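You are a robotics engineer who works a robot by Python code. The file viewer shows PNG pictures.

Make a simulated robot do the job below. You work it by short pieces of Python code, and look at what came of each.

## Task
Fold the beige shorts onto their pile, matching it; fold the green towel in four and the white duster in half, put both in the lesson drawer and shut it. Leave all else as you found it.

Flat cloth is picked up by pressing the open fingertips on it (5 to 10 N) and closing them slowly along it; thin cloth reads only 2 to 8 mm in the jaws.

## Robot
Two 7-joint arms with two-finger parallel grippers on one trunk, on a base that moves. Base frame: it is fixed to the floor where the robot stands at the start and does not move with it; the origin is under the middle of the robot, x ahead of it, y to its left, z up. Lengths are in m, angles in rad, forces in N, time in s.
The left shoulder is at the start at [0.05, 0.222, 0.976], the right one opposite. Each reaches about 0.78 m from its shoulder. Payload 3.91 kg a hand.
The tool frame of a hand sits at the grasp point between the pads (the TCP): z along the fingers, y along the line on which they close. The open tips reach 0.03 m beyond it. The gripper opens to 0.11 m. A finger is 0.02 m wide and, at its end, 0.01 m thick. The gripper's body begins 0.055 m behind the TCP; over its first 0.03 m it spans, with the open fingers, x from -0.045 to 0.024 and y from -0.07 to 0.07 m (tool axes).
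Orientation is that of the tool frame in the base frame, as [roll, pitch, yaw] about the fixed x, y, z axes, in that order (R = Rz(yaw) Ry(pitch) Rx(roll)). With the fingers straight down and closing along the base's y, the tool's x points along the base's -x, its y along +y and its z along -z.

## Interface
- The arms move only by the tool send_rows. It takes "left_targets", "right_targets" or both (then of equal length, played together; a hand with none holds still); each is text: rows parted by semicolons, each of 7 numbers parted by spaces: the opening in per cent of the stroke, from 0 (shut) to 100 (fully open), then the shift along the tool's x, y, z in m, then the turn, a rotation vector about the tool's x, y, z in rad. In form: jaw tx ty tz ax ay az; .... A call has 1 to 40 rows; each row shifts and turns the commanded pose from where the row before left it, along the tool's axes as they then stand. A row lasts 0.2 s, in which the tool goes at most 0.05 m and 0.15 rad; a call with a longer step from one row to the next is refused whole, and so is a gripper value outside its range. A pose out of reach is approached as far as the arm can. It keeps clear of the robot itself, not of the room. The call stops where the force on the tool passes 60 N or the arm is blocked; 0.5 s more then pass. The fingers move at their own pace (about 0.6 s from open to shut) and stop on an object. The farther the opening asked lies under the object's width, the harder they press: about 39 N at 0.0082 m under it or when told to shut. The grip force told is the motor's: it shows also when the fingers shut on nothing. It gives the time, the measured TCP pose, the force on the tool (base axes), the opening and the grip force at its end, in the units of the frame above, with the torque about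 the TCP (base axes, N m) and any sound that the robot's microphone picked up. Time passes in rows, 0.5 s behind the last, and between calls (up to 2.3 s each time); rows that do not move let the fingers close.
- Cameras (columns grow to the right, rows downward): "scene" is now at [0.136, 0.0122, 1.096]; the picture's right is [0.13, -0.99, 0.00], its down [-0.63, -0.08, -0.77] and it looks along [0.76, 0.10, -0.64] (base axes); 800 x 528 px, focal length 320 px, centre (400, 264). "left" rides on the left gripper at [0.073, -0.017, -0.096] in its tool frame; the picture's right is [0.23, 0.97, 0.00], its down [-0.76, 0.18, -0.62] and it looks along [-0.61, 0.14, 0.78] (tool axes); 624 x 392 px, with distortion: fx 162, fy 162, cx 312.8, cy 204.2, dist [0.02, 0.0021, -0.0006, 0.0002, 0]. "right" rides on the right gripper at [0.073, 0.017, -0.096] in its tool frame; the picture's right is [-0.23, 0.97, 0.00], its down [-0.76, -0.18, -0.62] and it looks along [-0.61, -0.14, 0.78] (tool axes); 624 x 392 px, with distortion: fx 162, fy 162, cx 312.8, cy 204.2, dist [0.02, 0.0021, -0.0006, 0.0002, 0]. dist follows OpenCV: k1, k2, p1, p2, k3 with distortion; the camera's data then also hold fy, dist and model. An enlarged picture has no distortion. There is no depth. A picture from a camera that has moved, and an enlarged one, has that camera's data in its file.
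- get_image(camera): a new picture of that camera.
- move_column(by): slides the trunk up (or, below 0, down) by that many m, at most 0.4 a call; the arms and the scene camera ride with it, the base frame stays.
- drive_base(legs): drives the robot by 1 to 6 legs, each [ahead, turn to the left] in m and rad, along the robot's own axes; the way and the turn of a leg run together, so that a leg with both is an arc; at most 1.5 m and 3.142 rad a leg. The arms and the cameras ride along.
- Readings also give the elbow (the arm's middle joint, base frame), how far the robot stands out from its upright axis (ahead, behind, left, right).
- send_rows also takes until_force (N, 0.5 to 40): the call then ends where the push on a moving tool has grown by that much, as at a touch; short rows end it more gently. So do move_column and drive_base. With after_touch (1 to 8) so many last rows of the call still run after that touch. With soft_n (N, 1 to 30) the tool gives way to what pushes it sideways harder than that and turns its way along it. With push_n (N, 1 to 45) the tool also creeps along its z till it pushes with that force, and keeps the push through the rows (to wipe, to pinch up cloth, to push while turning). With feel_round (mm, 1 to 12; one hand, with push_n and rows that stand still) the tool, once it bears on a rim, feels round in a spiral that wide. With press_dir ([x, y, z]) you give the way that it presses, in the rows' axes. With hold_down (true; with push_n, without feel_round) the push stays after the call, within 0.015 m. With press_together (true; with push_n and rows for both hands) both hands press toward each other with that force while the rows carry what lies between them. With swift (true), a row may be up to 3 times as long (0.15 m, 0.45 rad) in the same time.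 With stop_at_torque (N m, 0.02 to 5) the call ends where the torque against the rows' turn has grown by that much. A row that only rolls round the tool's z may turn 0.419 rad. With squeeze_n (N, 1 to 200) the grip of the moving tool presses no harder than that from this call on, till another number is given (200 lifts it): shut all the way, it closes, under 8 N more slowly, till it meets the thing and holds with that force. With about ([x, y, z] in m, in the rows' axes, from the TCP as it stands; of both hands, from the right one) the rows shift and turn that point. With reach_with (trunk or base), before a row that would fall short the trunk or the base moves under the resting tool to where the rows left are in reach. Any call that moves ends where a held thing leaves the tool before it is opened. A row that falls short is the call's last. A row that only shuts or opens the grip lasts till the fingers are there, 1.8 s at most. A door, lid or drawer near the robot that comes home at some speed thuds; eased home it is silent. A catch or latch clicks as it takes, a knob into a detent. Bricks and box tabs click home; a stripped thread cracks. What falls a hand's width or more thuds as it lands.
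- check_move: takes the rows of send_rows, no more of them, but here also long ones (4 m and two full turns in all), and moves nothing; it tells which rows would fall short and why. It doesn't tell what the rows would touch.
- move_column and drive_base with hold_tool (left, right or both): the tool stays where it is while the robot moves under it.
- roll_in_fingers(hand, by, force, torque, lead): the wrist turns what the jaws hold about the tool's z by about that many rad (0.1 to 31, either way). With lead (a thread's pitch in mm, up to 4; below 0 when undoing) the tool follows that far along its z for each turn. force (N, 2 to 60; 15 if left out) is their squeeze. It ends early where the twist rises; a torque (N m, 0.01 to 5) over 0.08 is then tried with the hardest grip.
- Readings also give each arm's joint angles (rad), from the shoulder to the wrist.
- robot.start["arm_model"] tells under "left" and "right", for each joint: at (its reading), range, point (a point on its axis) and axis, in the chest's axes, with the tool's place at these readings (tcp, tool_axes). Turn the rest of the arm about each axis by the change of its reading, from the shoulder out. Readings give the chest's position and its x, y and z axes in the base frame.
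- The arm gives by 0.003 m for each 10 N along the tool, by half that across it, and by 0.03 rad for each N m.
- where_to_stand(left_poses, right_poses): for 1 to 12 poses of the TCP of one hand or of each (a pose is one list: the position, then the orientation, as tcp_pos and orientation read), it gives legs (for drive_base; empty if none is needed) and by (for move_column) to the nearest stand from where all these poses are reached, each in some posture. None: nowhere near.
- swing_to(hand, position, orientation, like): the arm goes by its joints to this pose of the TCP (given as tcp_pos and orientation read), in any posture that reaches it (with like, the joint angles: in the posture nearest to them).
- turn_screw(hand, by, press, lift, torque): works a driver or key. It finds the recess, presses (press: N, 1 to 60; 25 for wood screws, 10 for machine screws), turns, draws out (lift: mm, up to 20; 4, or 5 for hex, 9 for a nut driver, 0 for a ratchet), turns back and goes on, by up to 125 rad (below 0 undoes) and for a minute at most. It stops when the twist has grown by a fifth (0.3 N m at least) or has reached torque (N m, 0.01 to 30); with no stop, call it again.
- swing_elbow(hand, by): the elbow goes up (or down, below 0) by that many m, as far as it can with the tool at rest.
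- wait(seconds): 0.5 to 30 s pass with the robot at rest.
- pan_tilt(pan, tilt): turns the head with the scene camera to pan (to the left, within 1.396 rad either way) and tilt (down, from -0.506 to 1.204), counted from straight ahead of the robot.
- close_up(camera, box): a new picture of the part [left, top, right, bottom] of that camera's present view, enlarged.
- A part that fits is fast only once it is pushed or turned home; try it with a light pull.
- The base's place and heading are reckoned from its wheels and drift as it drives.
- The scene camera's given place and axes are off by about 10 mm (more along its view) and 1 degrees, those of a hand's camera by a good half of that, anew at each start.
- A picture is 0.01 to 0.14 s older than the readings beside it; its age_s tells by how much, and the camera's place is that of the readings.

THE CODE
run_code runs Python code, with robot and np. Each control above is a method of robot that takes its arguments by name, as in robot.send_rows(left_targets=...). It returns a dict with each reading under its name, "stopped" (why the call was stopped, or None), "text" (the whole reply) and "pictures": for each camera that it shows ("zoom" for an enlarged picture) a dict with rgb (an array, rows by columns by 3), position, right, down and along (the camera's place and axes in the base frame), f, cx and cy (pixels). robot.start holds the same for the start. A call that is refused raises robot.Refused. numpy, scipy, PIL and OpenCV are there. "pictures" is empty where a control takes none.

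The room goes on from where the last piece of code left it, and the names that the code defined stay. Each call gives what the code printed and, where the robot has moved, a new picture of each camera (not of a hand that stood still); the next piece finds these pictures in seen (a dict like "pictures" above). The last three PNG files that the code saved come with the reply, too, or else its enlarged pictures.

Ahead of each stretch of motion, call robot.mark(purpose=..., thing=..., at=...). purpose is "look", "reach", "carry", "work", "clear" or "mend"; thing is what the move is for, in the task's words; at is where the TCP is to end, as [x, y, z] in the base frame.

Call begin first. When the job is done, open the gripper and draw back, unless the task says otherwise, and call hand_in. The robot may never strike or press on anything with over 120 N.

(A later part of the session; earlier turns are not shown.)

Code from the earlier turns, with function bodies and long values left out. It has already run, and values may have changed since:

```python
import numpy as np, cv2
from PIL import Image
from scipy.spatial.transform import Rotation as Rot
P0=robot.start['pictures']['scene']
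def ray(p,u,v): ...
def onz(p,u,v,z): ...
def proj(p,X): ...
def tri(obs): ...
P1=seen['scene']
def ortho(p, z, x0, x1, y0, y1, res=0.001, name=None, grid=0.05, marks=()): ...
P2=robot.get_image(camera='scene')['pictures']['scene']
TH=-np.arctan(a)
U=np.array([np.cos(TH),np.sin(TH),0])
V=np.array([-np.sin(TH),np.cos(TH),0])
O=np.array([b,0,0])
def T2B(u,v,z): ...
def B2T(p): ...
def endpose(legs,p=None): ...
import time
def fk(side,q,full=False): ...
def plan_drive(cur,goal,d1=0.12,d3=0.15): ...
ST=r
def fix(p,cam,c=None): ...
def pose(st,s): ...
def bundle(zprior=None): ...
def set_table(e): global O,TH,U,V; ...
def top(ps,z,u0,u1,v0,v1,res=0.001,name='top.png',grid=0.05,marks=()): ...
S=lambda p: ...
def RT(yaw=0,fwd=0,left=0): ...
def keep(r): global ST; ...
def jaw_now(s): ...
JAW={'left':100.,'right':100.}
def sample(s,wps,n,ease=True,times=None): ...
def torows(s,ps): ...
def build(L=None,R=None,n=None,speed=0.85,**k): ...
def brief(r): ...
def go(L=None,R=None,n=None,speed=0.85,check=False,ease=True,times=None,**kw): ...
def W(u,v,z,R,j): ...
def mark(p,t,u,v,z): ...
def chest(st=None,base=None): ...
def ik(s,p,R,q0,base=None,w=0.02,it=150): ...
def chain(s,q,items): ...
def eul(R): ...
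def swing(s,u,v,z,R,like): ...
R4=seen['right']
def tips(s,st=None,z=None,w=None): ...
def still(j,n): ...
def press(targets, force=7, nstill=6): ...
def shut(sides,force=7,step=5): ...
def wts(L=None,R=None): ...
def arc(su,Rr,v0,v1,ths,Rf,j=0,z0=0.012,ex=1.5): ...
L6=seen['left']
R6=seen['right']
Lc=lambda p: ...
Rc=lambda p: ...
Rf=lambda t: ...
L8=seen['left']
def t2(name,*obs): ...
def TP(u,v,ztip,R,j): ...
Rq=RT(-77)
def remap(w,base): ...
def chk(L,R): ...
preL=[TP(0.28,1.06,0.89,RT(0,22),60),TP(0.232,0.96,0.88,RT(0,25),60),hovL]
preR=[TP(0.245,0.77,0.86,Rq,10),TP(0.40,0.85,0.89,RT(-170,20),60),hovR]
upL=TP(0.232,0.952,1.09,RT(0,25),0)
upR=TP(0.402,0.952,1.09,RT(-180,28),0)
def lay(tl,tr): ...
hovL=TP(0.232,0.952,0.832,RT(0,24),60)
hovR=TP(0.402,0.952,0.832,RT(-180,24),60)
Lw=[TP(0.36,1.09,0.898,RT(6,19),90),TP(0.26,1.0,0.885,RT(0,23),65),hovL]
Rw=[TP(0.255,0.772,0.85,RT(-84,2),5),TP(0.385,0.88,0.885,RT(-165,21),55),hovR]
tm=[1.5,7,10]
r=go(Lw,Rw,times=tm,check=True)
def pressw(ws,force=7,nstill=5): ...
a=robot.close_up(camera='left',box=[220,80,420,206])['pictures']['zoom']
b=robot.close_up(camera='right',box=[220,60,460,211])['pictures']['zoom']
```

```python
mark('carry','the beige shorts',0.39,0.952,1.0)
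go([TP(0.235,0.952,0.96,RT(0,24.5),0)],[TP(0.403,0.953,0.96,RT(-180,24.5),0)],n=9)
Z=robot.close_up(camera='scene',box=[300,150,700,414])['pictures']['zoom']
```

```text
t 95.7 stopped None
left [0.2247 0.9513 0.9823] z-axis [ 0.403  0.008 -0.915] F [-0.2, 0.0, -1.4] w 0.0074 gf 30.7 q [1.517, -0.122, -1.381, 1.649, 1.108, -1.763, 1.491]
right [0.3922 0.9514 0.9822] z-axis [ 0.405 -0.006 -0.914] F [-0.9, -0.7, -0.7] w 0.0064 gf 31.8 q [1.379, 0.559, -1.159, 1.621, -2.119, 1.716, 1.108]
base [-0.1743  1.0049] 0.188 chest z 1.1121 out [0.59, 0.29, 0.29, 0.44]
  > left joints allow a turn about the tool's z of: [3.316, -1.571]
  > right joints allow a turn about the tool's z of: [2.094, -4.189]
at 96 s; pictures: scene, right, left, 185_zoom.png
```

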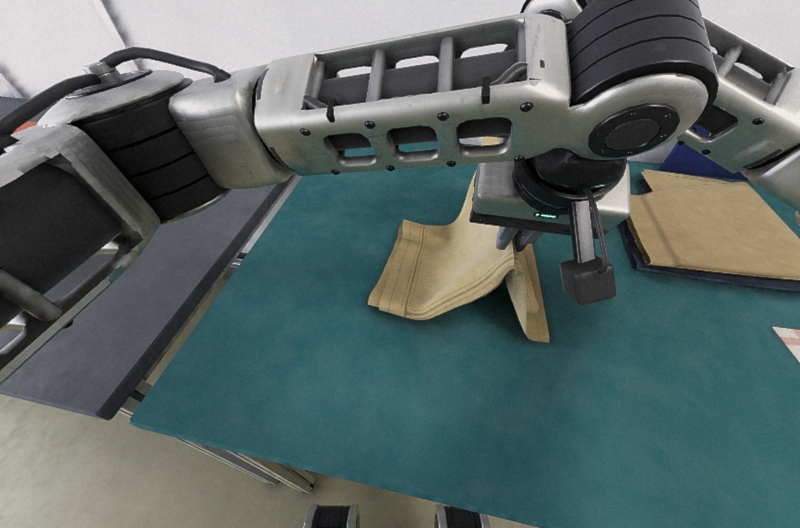

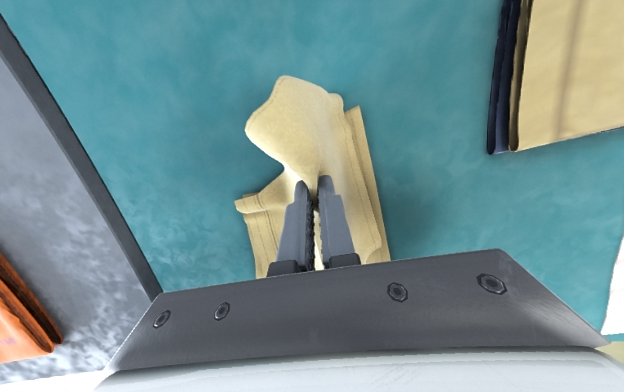

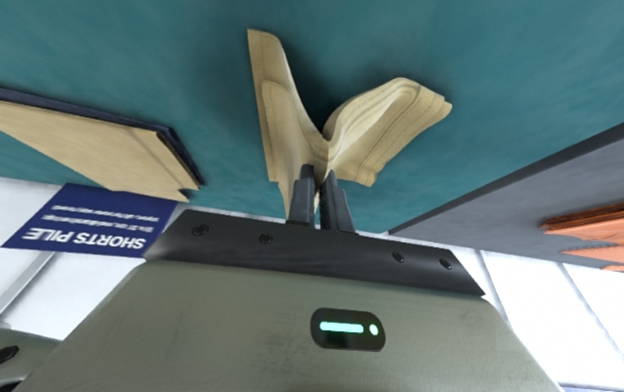

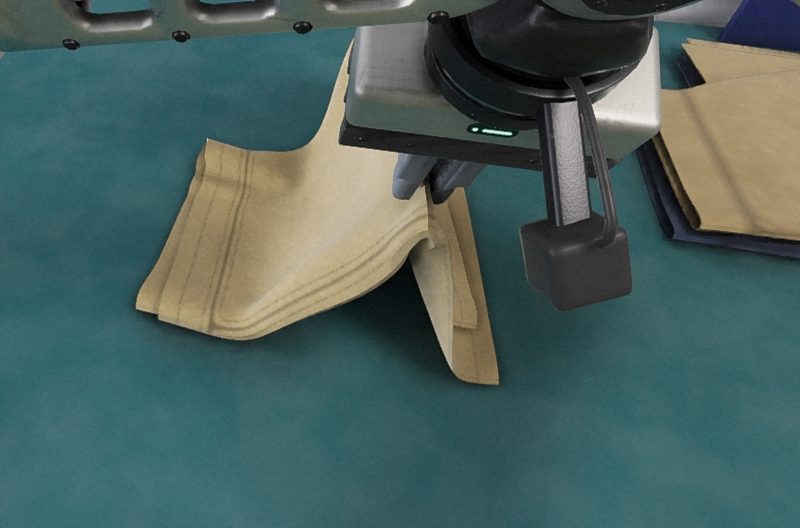

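```python
def margins(w,base,sg):
    c2,C2=chest(base=base);d=C2.T@(w[0]-0.19*w[1][:,2]-c2)-[0.05,sg*0.2222,0];n=np.linalg.norm(d)
    al=np.arccos(np.clip((0.298**2+n*n-0.2887**2)/(2*0.298*n),-1,1));ph=np.arcsin(-sg*d[1]/n)
    return n,al-ph
best=[]
for vb in np.arange(0.46,0.66,0.02):
  for h in range(6,30,2):
    for z in (1.112,1.16,1.2):
      base=(-0.168,vb,h,z)
      ws=[(TP(0.424,0.72,1.09,RT(0,35,3),0),1),(TP(0.424,0.462,0.855,RT(0,36,-18),0),1),(TP(0.594,0.72,1.09,RT(-180,44,24),0),-1),(TP(0.594,0.462,0.855,RT(-180,38,8),0),-1)]
      m=[margins(w,base,sg) for w,sg in ws]
      sc=min(min((0.585-n)/0.01,(q+0.4)/0.07) for n,q in m);best.append((round(sc,2),round(vb,2),h,z,np.round(m,3).tolist()))
best.sort(reverse=True)
for b in best[:10]: print(b)
for z in (1.112,1.16): print([b for b in best if b[3]==z][0])
for u in (0.36,0.39,0.42):
    print(wts([(u-0.12,0.78,0.95,RT(0))],[(u+0.06,0.35,0.95,RT(-90))]), wts([(u,0.80,1.05,RT(0))],[(u,0.33,1.05,RT(-90))]))
```

```text
(np.float64(-0.33), np.float64(0.58), 12, 1.16, [[0.486, 0.176], [0.559, -0.423], [0.587, -0.263], [0.552, 0.434]])
(np.float64(-0.33), np.float64(0.5), 22, 1.16, [[0.515, 0.087], [0.557, -0.418], [0.588, -0.208], [0.529, 0.58]])
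(np.float64(-0.37), np.float64(0.56), 14, 1.16, [[0.49, 0.173], [0.555, -0.402], [0.589, -0.259], [0.547, 0.46]])
(np.float64(-0.41), np.float64(0.56), 16, 1.112, [[0.51, 0.089], [0.552, -0.429], [0.589, -0.221], [0.53, 0.573]])
(np.float64(-0.41), np.float64(0.54), 16, 1.2, [[0.488, 0.183], [0.564, -0.428], [0.587, -0.255], [0.554, 0.426]])
(np.float64(-0.43), np.float64(0.52), 20, 1.16, [[0.508, 0.101], [0.558, -0.43], [0.585, -0.146], [0.532, 0.567]])
(np.float64(-0.47), np.float64(0.52), 18, 1.2, [[0.493, 0.175], [0.563, -0.412], [0.59, -0.25], [0.55, 0.445]])
(np.float64(-0.56), np.float64(0.54), 18, 1.112, [[0.515, 0.081], [0.55, -0.411], [0.591, -0.216], [0.526, 0.592]])
(np.float64(-0.57), np.float64(0.54), 16, 1.16, [[0.495, 0.167], [0.553, -0.384], [0.591, -0.254], [0.543, 0.481]])
(np.float64(-0.58), np.float64(0.6), 8, 1.2, [[0.468, 0.244], [0.567, -0.433], [0.591, -0.302], [0.575, 0.246]])
(np.float64(-0.41), np.float64(0.56), 16, 1.112, [[0.51, 0.089], [0.552, -0.429], [0.589, -0.221], [0.53, 0.573]])
(np.float64(-0.33), np.float64(0.58), 12, 1.16, [[0.486, 0.176], [0.559, -0.423], [0.587, -0.263], [0.552, 0.434]])
(array([-0.118,  0.71 ]), np.float64(10.8), 0.91) (array([-0.132,  0.784]), np.float64(-4.3), 1.21)
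(array([-0.118,  0.71 ]), np.float64(10.8), 0.91) (array([-0.132,  0.784]), np.float64(-4.3), 1.21)
(array([-0.118,  0.71 ]), np.float64(25.8), 0.91) None
at 96 s; pictures: scene
```

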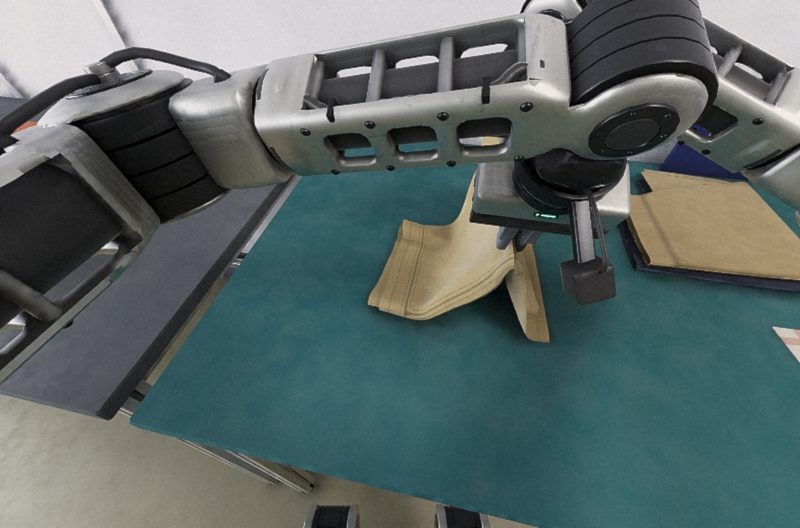

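```python
found=set()
for vb in (0.45,0.5,0.55,0.6,0.65,0.7):
  for z in (0.92,1.0,1.08):
    for u,sk in ((0.40,0),(0.43,0),(0.46,0),(0.42,0.06),(0.45,0.06)):
        r=wts([(u-sk,vb+0.22,z,RT(0))],[(u+sk,vb-0.22,z,RT(-90))])
        if r: found.add((float(r[0][1]),float(r[0][0]),float(r[1]),float(r[2])))
for f in sorted(found): print(f)
L,R=lay((35,3,36,-18),(44,24,38,8))
print(wts([(*B2T(w[0]),w[1]) for w in (L[0],L[2],L[4])],[(*B2T(w[0]),w[1]) for w in (R[0],R[2],R[4])]))
```

```text
(0.475, -0.15, -4.3, 0.91)
(0.71, -0.118, 10.8, 0.91)
(0.784, -0.132, -4.3, 1.11)
(0.784, -0.132, -4.3, 1.21)
None
at 96 s; pictures: scene
```

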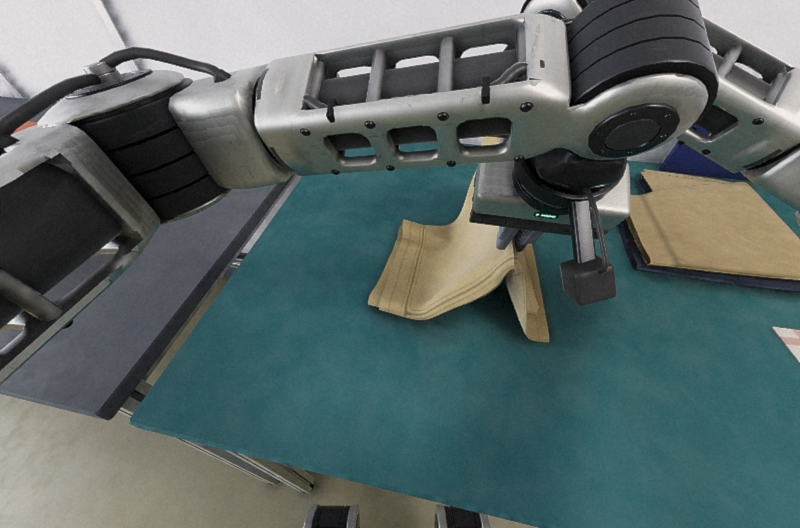

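```python
def probe(base,d=0.56):
    c2,C2=chest(base=base);L=[];R=[]
    for sg,X in ((1,L),(-1,R)):
        for az,el in ((0,0),(sg*60,0),(0,35),(0,-12)):
            a,e=np.radians([az,el]);dv=np.array([np.cos(a)*np.cos(e),np.sin(a)*np.cos(e),np.sin(e)])
            p=c2+C2@(np.array([0.05,sg*0.2222,0])+d*dv)
            Rr=RT(base[2]+az,60 if az==0 else 30,0 if az==0 else sg*45)
            X.append((*B2T(p+0.19*Rr[:,2]),Rr))
    return wts(L,R)
for b in [(-0.164,0.549,10.8,1.112),(-0.164,0.549,25.8,1.112),(-0.15,0.475,10.8,1.112),(-0.15,0.475,25.8,1.112),(-0.164,0.549,10.8,1.212),(-0.164,0.549,25.8,1.212),(-0.118,0.71,10.8,1.112),(-0.132,0.784,10.8,1.112),(-0.132,0.784,25.8,1.112),(-0.146,0.857,25.8,1.112),(-0.146,0.857,10.8,1.112)]:
    print(b,probe(b))
```

```text
(-0.164, 0.549, 10.8, 1.112) None
(-0.164, 0.549, 25.8, 1.112) None
(-0.15, 0.475, 10.8, 1.112) None
(-0.15, 0.475, 25.8, 1.112) None
(-0.164, 0.549, 10.8, 1.212) None
(-0.164, 0.549, 25.8, 1.212) None
(-0.118, 0.71, 10.8, 1.112) None
(-0.132, 0.784, 10.8, 1.112) None
(-0.132, 0.784, 25.8, 1.112) None
(-0.146, 0.857, 25.8, 1.112) None
(-0.146, 0.857, 10.8, 1.112) None
at 96 s; pictures: scene
```

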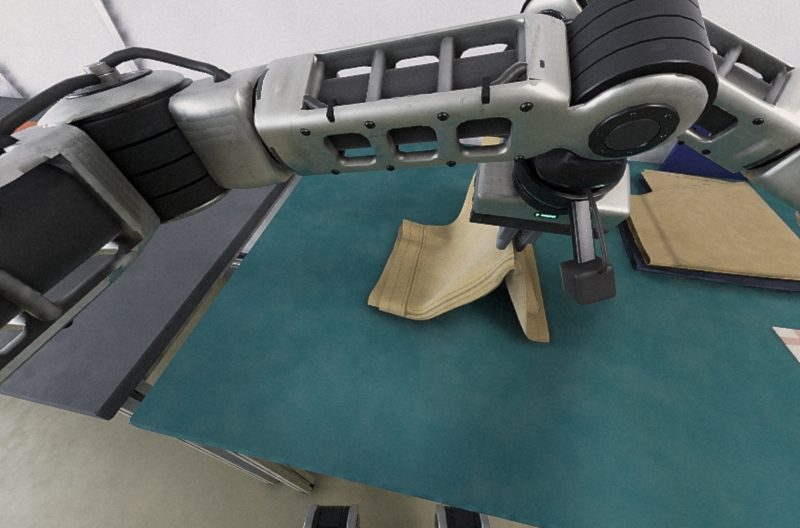

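```python
def probe(base,d=0.56,dirs=((0,0),(0,30))):
    c2,C2=chest(base=base);L=[];R=[]
    for sg,X in ((1,L),(-1,R)):
        for az,el in dirs:
            a,e=np.radians([sg*az,el]);dv=np.array([np.cos(a)*np.cos(e),np.sin(a)*np.cos(e),np.sin(e)])
            p=c2+C2@(np.array([0.05,sg*0.2222,0])+d*dv)
            Rr=RT(0,45)
            X.append((*B2T(p+0.19*Rr[:,2]),Rr))
    return wts(L,R)
for b in [(-0.164,0.549,10.8,1.112),(-0.164,0.549,25.8,1.112),(-0.15,0.475,10.8,1.112),(-0.15,0.475,25.8,1.112),(-0.164,0.549,10.8,1.212),(-0.164,0.549,25.8,1.212),(-0.118,0.71,10.8,1.112),(-0.132,0.784,10.8,1.112),(-0.132,0.784,25.8,1.112),(-0.146,0.857,25.8,1.112),(-0.146,0.857,10.8,1.112)]:
    print(b,probe(b,0.55,((15,0),(15,35))),probe(b,0.575,((15,0),(15,35))))
```

```text
(-0.164, 0.549, 10.8, 1.112) None None
(-0.164, 0.549, 25.8, 1.112) None None
(-0.15, 0.475, 10.8, 1.112) None None
(-0.15, 0.475, 25.8, 1.112) None None
(-0.164, 0.549, 10.8, 1.212) None None
(-0.164, 0.549, 25.8, 1.212) None None
(-0.118, 0.71, 10.8, 1.112) None None
(-0.132, 0.784, 10.8, 1.112) None None
(-0.132, 0.784, 25.8, 1.112) None None
(-0.146, 0.857, 25.8, 1.112) None None
(-0.146, 0.857, 10.8, 1.112) (array([-0.146,  0.858]), np.float64(10.8), 1.11) None
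at 96 s; pictures: scene
```

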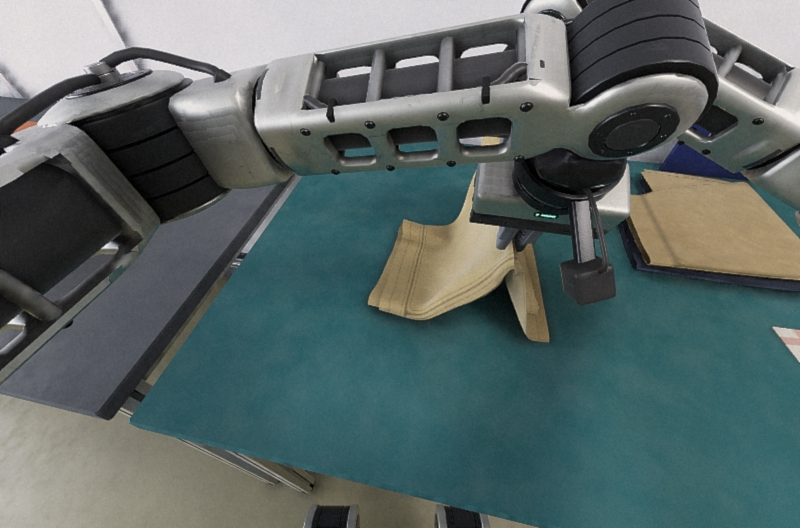

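```python
bx,by,bh=ST['robot x, y, heading'];zc=ST['chest position'][2]
def cell(i,j): 
    p=np.array([bx,by,0])+Rot.from_euler('z',bh).as_matrix()@[0.075*i,0.075*j,0];return B2T(p)[:2]
t0=time.time()
for (i,j) in [(0,-3),(0,-4),(-1,-5),(-1,-6),(-1,-7),(-2,-7)]:
    u,v=cell(i,j);line=[]
    for h in (-4.2,10.8,25.8):
        for z in (zc-0.1,zc,zc+0.1):
            r=probe((u,v,h,z),0.545,((15,0),(15,35)))
            ok=r is not None and abs(r[0][0]-u)<0.005 and abs(r[0][1]-v)<0.005 and abs(r[1]-h)<2 and abs(r[2]-z)<0.03
            line.append('Y' if ok else ('-' if r is None else '?%s'%((r[0].tolist(),float(r[1]),r[2]),)))
        line.append('|')
    print(round(u,3),round(v,3),' '.join(line),round(time.time()-t0))
```

```text
-0.132 0.784 ?([-0.132, 0.784], -4.3, 1.11) ?([-0.132, 0.784], -4.3, 1.21) Y | - - - | - - - | 1
-0.118 0.71 - - - | - - - | - - - | 2
-0.178 0.622 ?([-0.178, 0.622], -4.2, 1.11) ?([-0.178, 0.622], -4.2, 1.21) Y | - - - | ?([-0.192, 0.696], 25.7, 1.01) ?([-0.192, 0.696], 25.7, 1.11) ?([-0.192, 0.696], 25.7, 1.21) | 3
-0.164 0.549 - - - | - - - | - - - | 4
-0.15 0.475 - - - | - - - | - - - | 6
-0.224 0.461 ?([-0.223, 0.461], -4.3, 1.11) ?([-0.223, 0.461], -4.3, 1.21) Y | Y - - | ?([-0.192, 0.696], 25.7, 1.11) ?([-0.192, 0.696], 25.7, 1.21) ?([-0.192, 0.696], 25.7, 1.21) | 7
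at 96 s; pictures: scene
```

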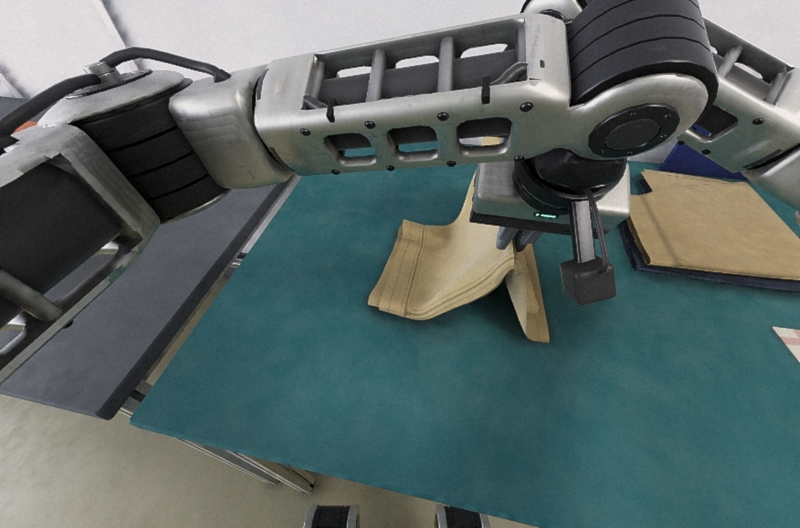

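```python
import os,glob
fs=sorted(glob.glob('*.png'));print(fs)
im=Image.open([f for f in fs if 'left' in f][6]);print(im.info)
```

```text
['hands.png', 'o1.png', 'o2.png', 'top.png', 'z.png', 'z0.png', 'z1.png', 'z2.png', 'z6.png', 'z6r.png', 'zl.png']
Traceback (most recent call last):
  File "code46", line 4, in <module>
    im=Image.open([f for f in fs if 'left' in f][6]);print(im.info)
                  ~~~~~~~~~~~~~~~~~~~~~~~~~~~~~~^^^
IndexError: list index out of range
at 96 s; pictures: none, as the robot has not moved
```

```python
def crop(p,box,k=3):
    im=cv2.resize(np.ascontiguousarray(p['rgb'][box[1]:box[3],box[0]:box[2]]),None,fx=k,fy=k,interpolation=cv2.INTER_CUBIC)
    for x in range(box[0],box[2],20): cv2.putText(im,str(x),((x-box[0])*k,10),0,0.33,(255,0,0),1);cv2.line(im,((x-box[0])*k,0),((x-box[0])*k,5),(255,0,0),1)
    for y in range(box[1],box[3],20): cv2.putText(im,str(y),(6,(y-box[1])*k+4),0,0.33,(255,0,0),1);cv2.line(im,(0,(y-box[1])*k),(5,(y-box[1])*k),(255,0,0),1)
    return im
Image.fromarray(np.hstack([crop(L6,(0,60,240,340)),crop(L8,(0,60,180,340))])).save('a.png')
Image.fromarray(np.hstack([crop(R6,(0,0,230,180)),crop(R4,(0,40,180,220))])).save('b.png')
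```

```text
at 96 s; pictures: a.png, b.png
```

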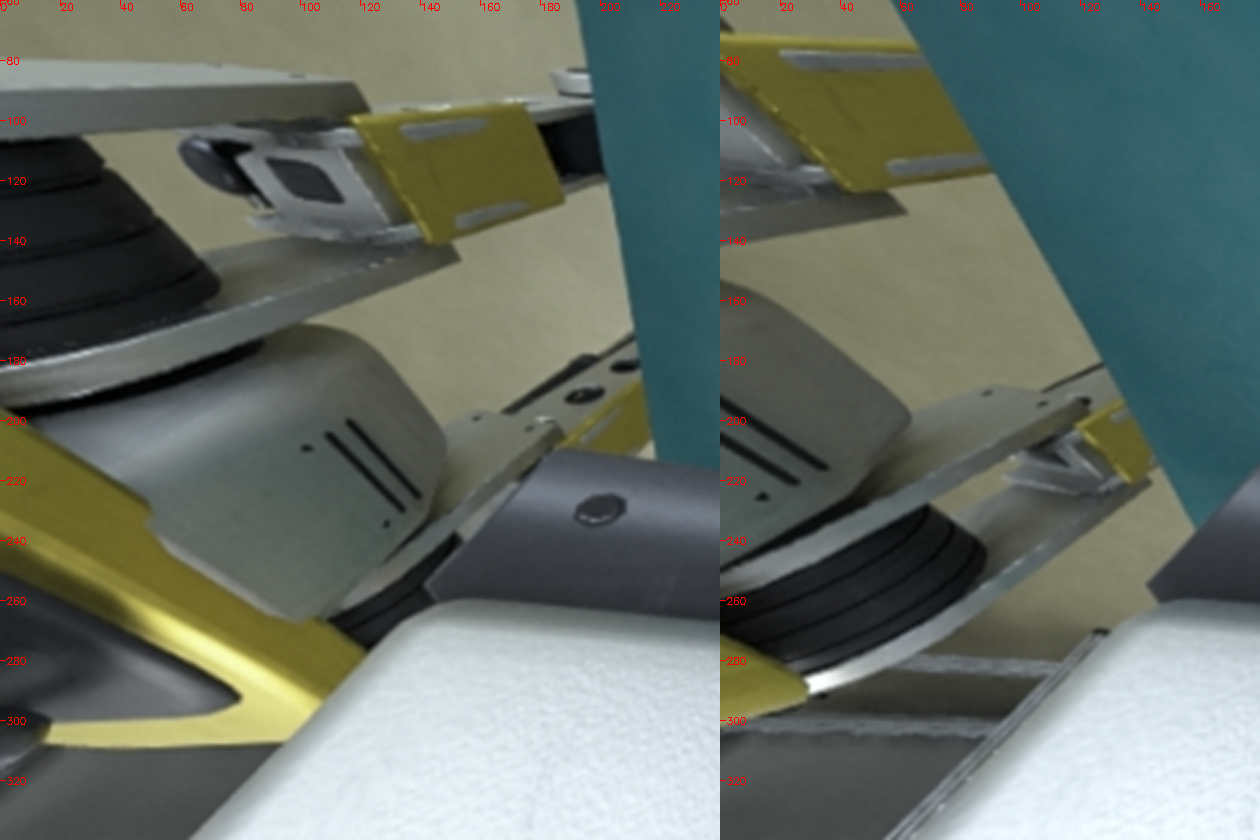

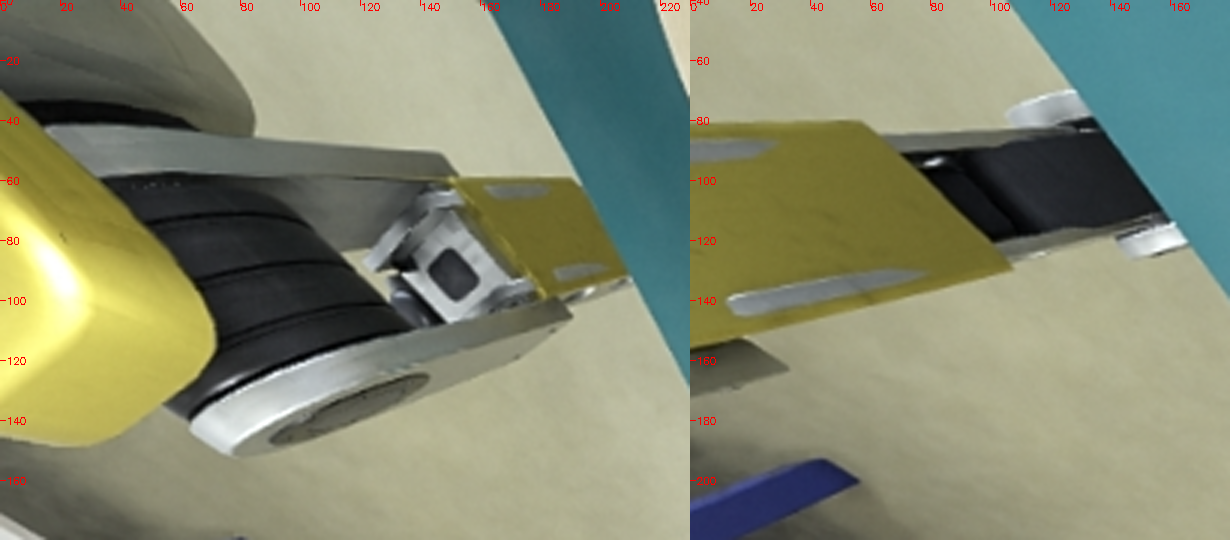

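```python
def body(p,base,mirror=False):
    c2,C2=chest(base=base);c2=c2.copy();c2[2]=0;M=np.diag([1,-1 if mirror else 1,1])@C2.T;q=dict(p)
    q['position']=M@(np.array(p['position'])-c2)
    for k in ('right','down','along'): q[k]=M@np.array(p[k])
    return q
bA=(-0.1743,1.0049,np.degrees(0.188),1.236);bB=(-0.3189,0.9884,np.degrees(0.017),1.234)
l6,l8,r6,r4=body(Lc(L6),bA),body(Lc(L8),bA),body(Rc(R6),bA,True),body(Rc(R4),bB,True)
l8m=body(Lc(L8),bA,True)
for n,o in {'guard top inner':[(l6,142,141),(l8,42,123),(r6,152,59)],'guard top outer':[(l6,117,99),(r6,180,99)],'guard bottom outer':[(l6,174,94),(r4,107,129)],'guard bottom inner':[(l6,188,127),(r6,193,60),(r4,57,81)],'plate outer end':[(l6,123,96),(r6,191,105),(r4,33,163)]}.items(): print(n,*tri(o))
def ony(p,u,v,y): d=ray(p,u,v);o=np.array(p['position']);return o+d*(y-o[1])/d[1]
for y in (0.17,0.19,0.21):
    print(y,'disc',ony(r6,116,136,y),'plate front',[ony(r6,u,v,y) for u,v in ((78,150),(100,134),(130,121),(160,112),(191,105))])
print('pelvis',ony(l6,102,209,0.0),ony(l6,128,234,0.0),tri([(l6,128,234),(l8,14,225)]))
print('drawer',[B2T(tri([(S(P0),a,b),(S(P1),c,d)])[0]) for a,b,c,d in ((170,269,214,344),(273,260,300,343),(367,261,373,344))])
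print([B2T(onz(S(P2),u,v,z)) for u,v,z in ((415,306,0.77),(415,334,0.66),(692,511,0.66),(727,487,0.77))])
for u,v in ((415,306),(415,334),(692,511),(727,487)):
    d=ray(S(P2),u,v);o=S(P2)['position'];print([B2T(o+d*((O+uu*U-o)@U)/(d@U)) for uu in (0.01,0.03)])
```

```text
guard top inner [0.0494 0.0873 0.7432] [array([0.7, 0.4]), array([-0.6, -0.4]), array([-0.1,  0.2])]
guard top outer [0.0228 0.1479 0.7151] [array([0.3, 0.8]), array([0.6, 0.5])]
guard bottom outer [0.0657 0.152  0.6308] [array([0.1, 0.7]), array([1.1, 0.7])]
guard bottom inner [0.0665 0.0874 0.6322] [array([-0.1,  0.3]), array([-0.5, -0.7]), array([2.3, 1.6])]
plate outer end [0.0459 0.1635 0.7275] [array([-4.9, -5.6]), array([-0.5, -2.1]), array([-4.4, -2.8])]
0.17 disc [-0.025   0.17    0.8664] plate front [array([-0.0472,  0.17  ,  0.9115]), array([0.0162, 0.17  , 0.9167]), array([0.0474, 0.17  , 0.8917]), array([0.0591, 0.17  , 0.842 ]), array([0.0576, 0.17  , 0.7494])]
0.19 disc [0.09   0.19   0.9651] plate front [array([0.0751, 0.19  , 0.9955]), array([0.1177, 0.19  , 0.999 ]), array([0.1387, 0.19  , 0.9822]), array([0.1465, 0.19  , 0.9487]), array([0.1456, 0.19  , 0.8864])]
0.21 disc [0.205  0.21   1.0639] plate front [array([0.1973, 0.21  , 1.0795]), array([0.2192, 0.21  , 1.0813]), array([0.23  , 0.21  , 1.0726]), array([0.234 , 0.21  , 1.0554]), array([0.2335, 0.21  , 1.0234])]
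pelvis [0.0081 0.     0.8404] [0.0956 0.     0.8944] (array([ 0.0555, -0.0305,  0.8703]), [array([-0.2,  0.4]), array([ 0.3, -0.5])])
drawer [array([0.0106, 0.5644, 0.6526]), array([-0.0274,  0.3166,  0.7118]), array([-0.0276,  0.1378,  0.7116])]
[array([0.0057, 0.5533, 0.77  ]), array([0.0074, 0.5502, 0.66  ]), array([ 0.0149, -0.1093,  0.66  ]), array([ 0.0119, -0.1098,  0.77  ])]
[array([0.01  , 0.5566, 0.7651]), array([0.03  , 0.5724, 0.7423])]
[array([0.01  , 0.5522, 0.6565]), array([0.03  , 0.5678, 0.6295])]
[array([ 0.01  , -0.107 ,  0.6665]), array([ 0.03  , -0.1164,  0.64  ])]
[array([ 0.01  , -0.1089,  0.7721]), array([ 0.03  , -0.1183,  0.7495])]
at 96 s; pictures: none, as the robot has not moved
```

```python
mark('carry','the beige shorts',0.40,0.95,1.10)
go([TP(0.245,0.975,1.075,RT(0,27),0)],[TP(0.413,0.977,1.075,RT(-180,29),0)],n=6)
r=keep(robot.move_column(by=0.048))
g=T2B(-0.225,0.555,0);legs=plan_drive(ST['robot x, y, heading'],(g[0],g[1],TH+np.radians(13)),-0.10,0.04);print(legs)
cur=ST['robot x, y, heading']
for k in range(1,4): e=endpose(legs[:k],cur);print(B2T([e[0],e[1],0]),np.degrees(e[2]-TH))
```

```text
t 97.7 stopped None
left [0.2324 0.9752 1.1016] z-axis [ 0.448 -0.003 -0.894] F [2.3, 1.7, -2.1] w 0.0074 gf 30.1 q [1.855, -0.042, -1.312, 1.6, 1.398, -1.751, 1.426]
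right [0.398  0.9772 1.101 ] z-axis [ 0.488  0.002 -0.873] F [-2.1, -0.9, -1.2] w 0.0064 gf 31.2 q [1.646, 0.447, -1.159, 1.491, -2.033, 1.813, 1.082]
base [-0.1743  1.0049] 0.188 chest z 1.113 out [0.59, 0.29, 0.29, 0.41]
  > left joints allow a turn about the tool's z of: [3.142, -1.571]
  > right joints allow a turn about the tool's z of: [1.92, -4.189]
[[-0.1, -1.7811483922757927], [0.48453217711480606, 0.0], [0.04, 1.8204137850574247]]
[-0.2409  1.0613  0.    ] -91.30202685122583
[-0.2519  0.5769  0.    ] -91.30202685122583
[-0.225  0.555  0.   ] 13.0
at 100 s; pictures: scene, right, left
```

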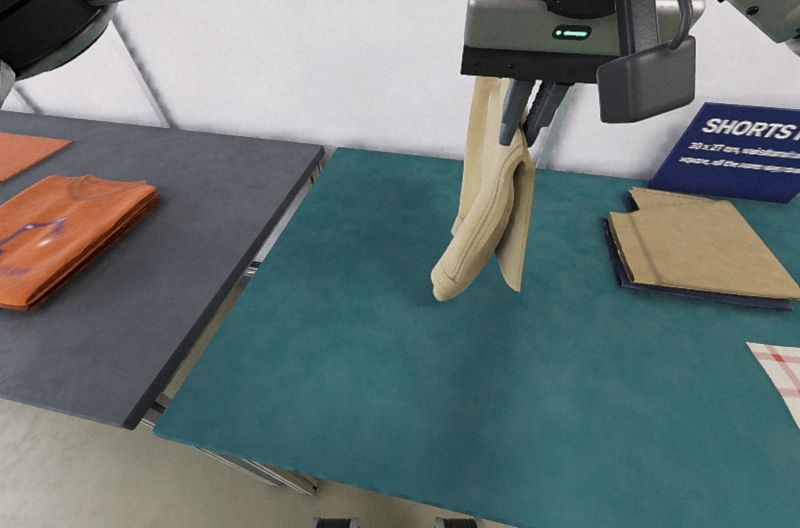

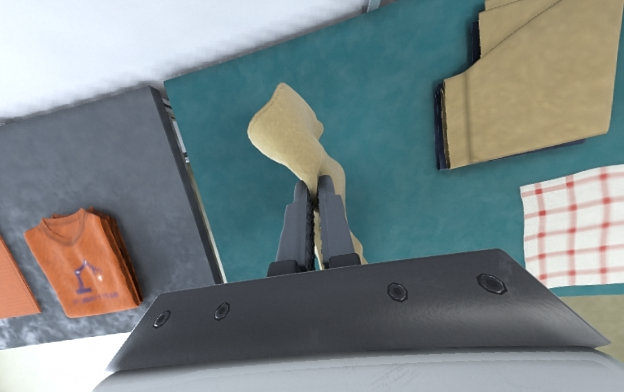

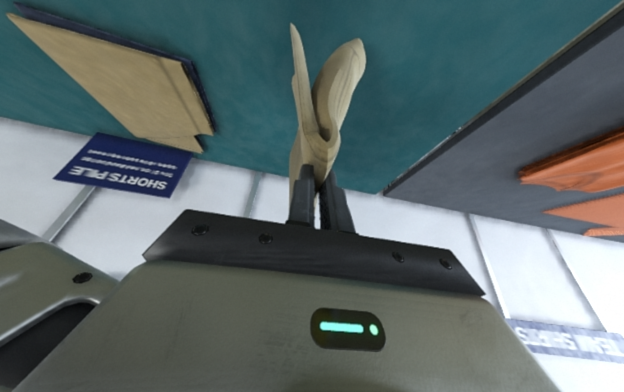

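```python
P14=seen['scene'];R14=seen['right'];L14=seen['left']
mark('carry','the beige shorts',0.35,0.53,1.15)
r=keep(robot.drive_base(legs=legs));brief(r)
P15=robot.get_image(camera='scene')['pictures']['scene'];R15=robot.get_image(camera='right')['pictures']['right'];L15=robot.get_image(camera='left')['pictures']['left']
a=top(S(P15),0.803,-0.06,0.78,0.1,0.95,0.0014,None)
b=top(Rc(R15),0.83,-0.06,0.78,0.1,0.95,0.0014,None)
Image.fromarray(np.hstack([a,b])).save('top.png')
```

```text
t 112.6 stopped None
left [0.173  0.5463 1.1491] z-axis [ 0.451  0.016 -0.892] F [2.7, 0.3, -0.9] w 0.0068 gf 27.7 q [1.861, -0.04, -1.316, 1.604, 1.4, -1.747, 1.431]
right [0.339  0.5541 1.1488] z-axis [ 0.489  0.02  -0.872] F [-2.3, -1.8, -2.3] w 0.0062 gf 30.6 q [1.651, 0.447, -1.162, 1.489, -2.028, 1.812, 1.084]
base [-0.2397  0.5592] 0.229 chest z 1.1597 out [0.59, 0.29, 0.29, 0.41]
at 115 s; pictures: scene, right, left, top.png
```

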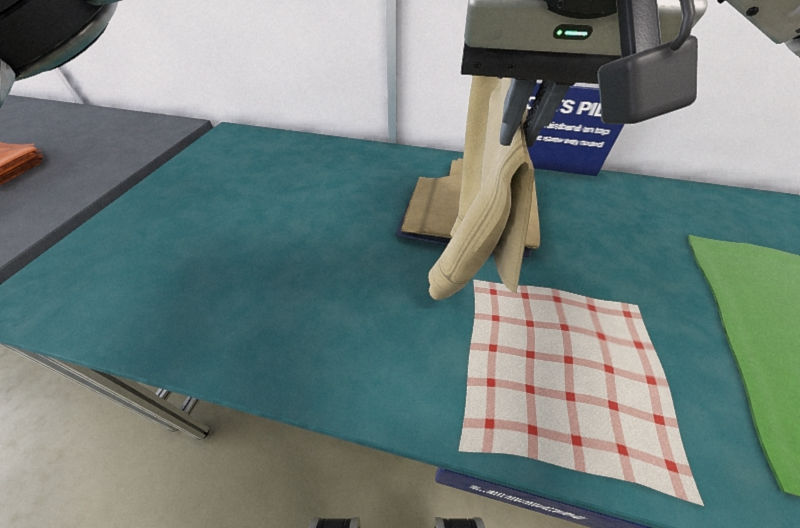

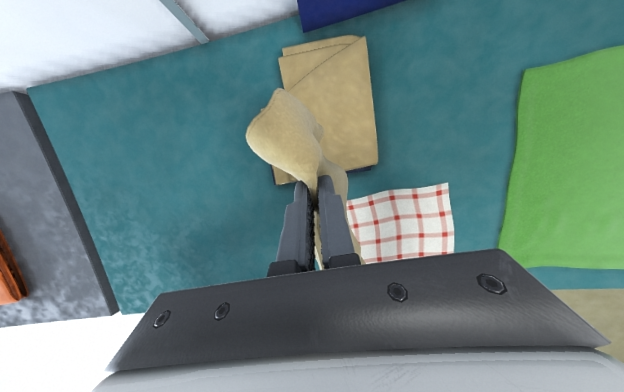

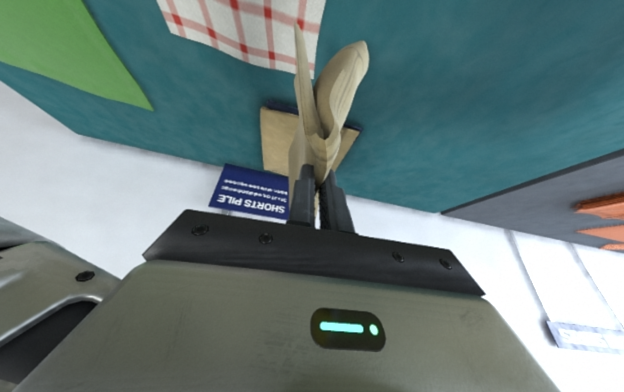

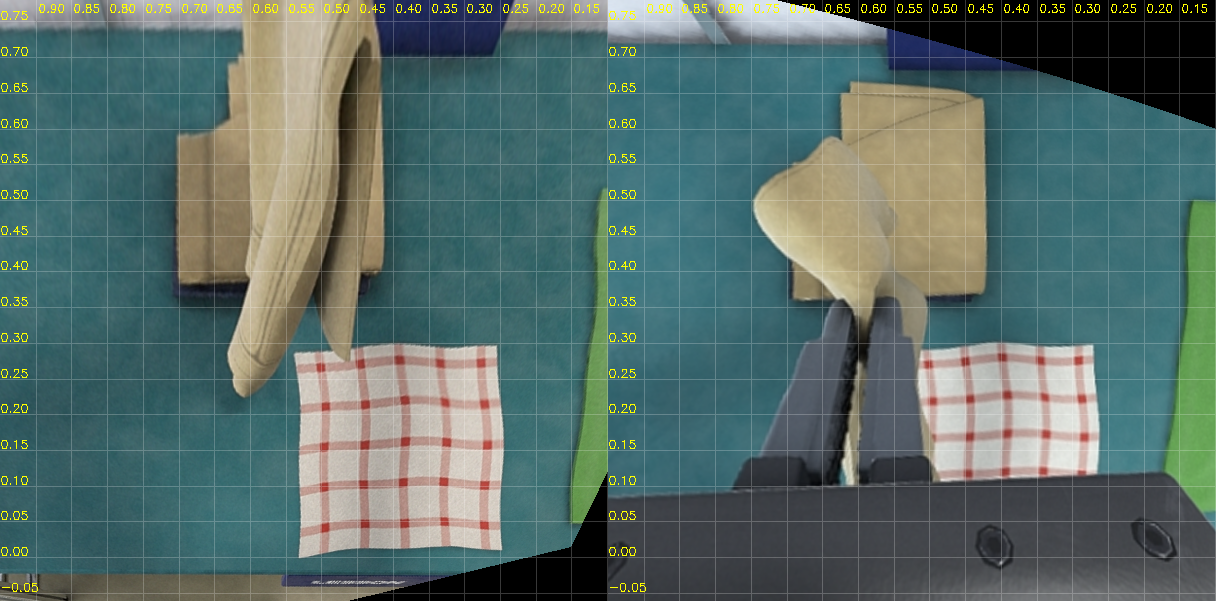

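```python
def register(pairs):
    """pairs: (base-frame point seen now, table coords it should have)"""
    global TH,U,V,O
    A=np.array([p[:2] for p,q in pairs]);B=np.array([q[:2] for p,q in pairs]);a=A-A.mean(0);b=B-B.mean(0)
    th=np.arctan2((b[:,0]*a[:,1]-b[:,1]*a[:,0]).sum(),(a*b).sum());old=B2T([*A.mean(0),0])[:2]
    print('turn',round(np.degrees(th-TH),2),'shift',old-B.mean(0))
    TH=th;U=np.array([np.cos(TH),np.sin(TH),0]);V=np.array([-np.sin(TH),np.cos(TH),0]);O=np.array([*A.mean(0),0])-B.mean(0)[0]*U-B.mean(0)[1]*V
    print('res',[np.round(B2T(p)[:2]-q[:2],4).tolist() for p,q in pairs])
p=S(P15)
register([(onz(p,459,451,0.805),(0.0168,0.5304)),(onz(p,474,281,0.805),(0.2998,0.5369)),(onz(p,638,305,0.805),(0.3102,0.2577)),(onz(p,221,123,0.803),tuple(B2T(onz(S(P14),337,148,0.803))[:2])) if False else (onz(p,703,505,0.805),(0.027,0.2575))])
b=ST['robot x, y, heading'];bt=B2T([b[0],b[1],0]);h=np.degrees(b[2]-TH);print(bt,h)
def lay(uL=0.414,uR=0.584,tl=(35,3,36,-16),tr=(45,24,36,6),pts=((0.725,1.09),(0.675,1.06),(0.60,0.995),(0.53,0.925),(0.465,0.858))):
    L=[];R=[]
    for k,(v,z) in enumerate(pts):
        a=(pts[0][0]-v)/(pts[0][0]-pts[-1][0])
        L.append(TP(uL,v,z,RT(0,tl[0]+(tl[2]-tl[0])*a,tl[1]+(tl[3]-tl[1])*a),0));R.append(TP(uR,v,z,RT(-180,tr[0]+(tr[2]-tr[0])*a,tr[1]+(tr[3]-tr[1])*a),0))
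    return L,R
for fw,dh in ((0.063,0),(0.063,2),(0.055,0)):
    base=(bt[0]+fw*np.cos(np.radians(h)),bt[1]+fw*np.sin(np.radians(h)),h+dh,1.16)
    L,R=lay()
    print(np.round(base,3),[np.round([margins(w,base,sg) for w in (X[0],X[-1])],3).tolist() for X,sg in ((L,1),(R,-1))])
    print('   ',chk([remap(w,base) for w in L],[remap(w,base) for w in R]))
```

```text
turn 0.46 shift [-0.0173 -0.0022]
res [[0.0004, 0.0045], [-0.0007, 0.0009], [0.0007, -0.0011], [-0.0004, -0.0044]]
[-0.2211  0.5645  0.    ] 12.643446172494004
[-0.16   0.578 12.643  1.16 ] [[[0.47, 0.22], [0.545, -0.386]], [[0.569, -0.039], [0.537, 0.49]]]
    every row is in reach
[-0.16   0.578 14.643  1.16 ] [[[0.477, 0.168], [0.551, -0.442]], [[0.561, 0.044], [0.529, 0.558]]]
    every row is in reach
[-0.167  0.577 12.643  1.16 ] [[[0.477, 0.207], [0.551, -0.402]], [[0.577, -0.096], [0.545, 0.456]]]
    every row is in reach
at 120 s; pictures: scene
```

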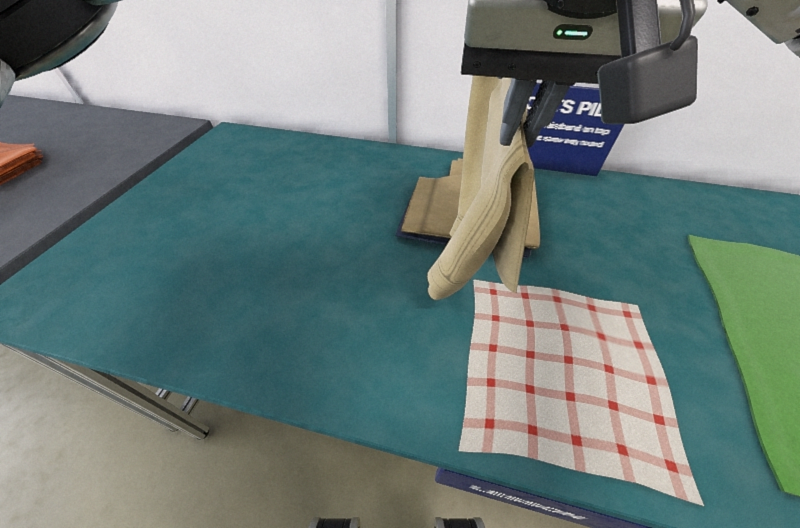

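```python
register([(onz(p,459,451,0.805),(0.0168,0.5304)),(onz(p,474,281,0.805),(0.2998,0.5369)),(onz(p,638,305,0.805),(0.3102,0.2577))])
print('edge',[B2T(onz(p,u,v,0.803)) for u,v in ((0,341),(200,397),(430,463))])
mark('carry','the beige shorts',0.56,0.715,1.125)
r=keep(robot.drive_base(legs=[[0.06,0.0]]));brief(r)
L,R=lay(pts=((0.72,1.105),(0.465,0.858)))
r=go([L[0]],[R[0]],n=14,check=True)
if 'every row' in r['text'] and not ST['stopped']:
    go([L[0]],[R[0]],n=14)
    P16=robot.get_image(camera='scene')['pictures']['scene'];R16=robot.get_image(camera='right')['pictures']['right'];L16=robot.get_image(camera='left')['pictures']['left']
    Z16=robot.close_up(camera='scene',box=[340,40,620,300])['pictures']['zoom']
    Z16l=robot.close_up(camera='left',box=[130,0,430,190])['pictures']['zoom']
```

```text
turn -0.38 shift [0.0001 0.0015]
res [[-0.0003, 0.0017], [-0.0015, 0.0001], [0.0018, -0.0018]]
edge [array([-0.0002,  1.2593,  0.803 ]), array([-0.0017,  0.8957,  0.803 ]), array([-0.0047,  0.5656,  0.803 ])]
t 124.5 stopped stopped in leg 1: the robot was blocked (trunk on something outside, right, 0.65 m up); the commanded pose is now the measured one
left [0.2009 0.5492 1.149 ] z-axis [ 0.451  0.015 -0.892] F [1.6, -0.5, -1.5] w 0.0068 gf 27.6 q [1.859, -0.04, -1.316, 1.604, 1.4, -1.747, 1.429]
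right [0.3661 0.5569 1.1476] z-axis [ 0.486  0.017 -0.874] F [-0.4, -0.3, -1.1] w 0.0062 gf 31.4 q [1.649, 0.449, -1.164, 1.492, -2.028, 1.813, 1.087]
base [-0.2093  0.5606] 0.221 chest z 1.1597 out [0.59, 0.29, 0.29, 0.41]
  > the trunk leant on something, up to 33 N
  > stops so far: 1
  > stopped in leg 1: the robot was blocked (trunk on something outside, right, 0.65 m up); the commanded pose is now the measured one
14 rows: right hand would fall short: row 12, 13, 14 (row 12: the arm is stretched; short by 0.016 m and 0.035 rad; no clear posture reaches the last pose from here; it does with the base 0.1 m ahead and 0.0 to the left; with reach_with the robot looks for a place from which the rows are in reach)
at 125 s; pictures: scene, right, left
```

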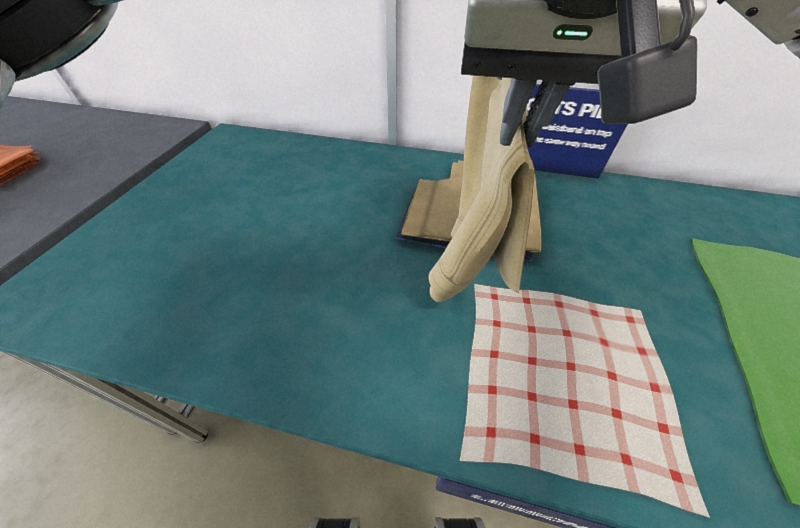

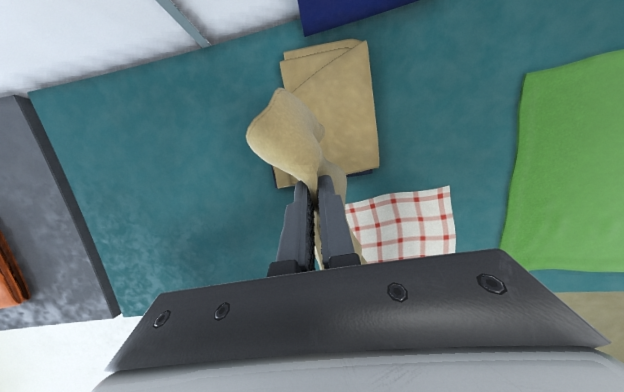

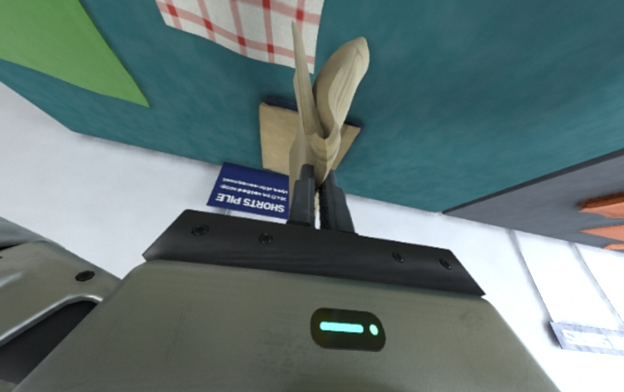

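```python
P16=seen['scene'];R16=seen['right'];L16=seen['left'];p=S(P16)
register([(onz(p,461,460,0.805),(0.0168,0.5304)),(onz(p,476,285,0.805),(0.2998,0.5369)),(onz(p,641,309,0.805),(0.3102,0.2577))])
b=ST['robot x, y, heading'];bt=B2T([b[0],b[1],0]);h=np.degrees(b[2]-TH);print(bt,h)
Z16=robot.close_up(camera='scene',box=[380,60,620,310])['pictures']['zoom']
Z16l=robot.close_up(camera='left',box=[200,0,440,200])['pictures']['zoom']
Z16r=robot.close_up(camera='right',box=[220,20,460,200])['pictures']['zoom']
```

```text
turn 0.12 shift [ 0.0011 -0.0013]
res [[-0.001, 0.0022], [-0.0013, -0.0008], [0.0023, -0.0014]]
[-0.2102  0.5628  0.    ] 12.565604465187358
at 127 s; pictures: 391_zoom.png, 392_zoom.png, 393_zoom.png
```

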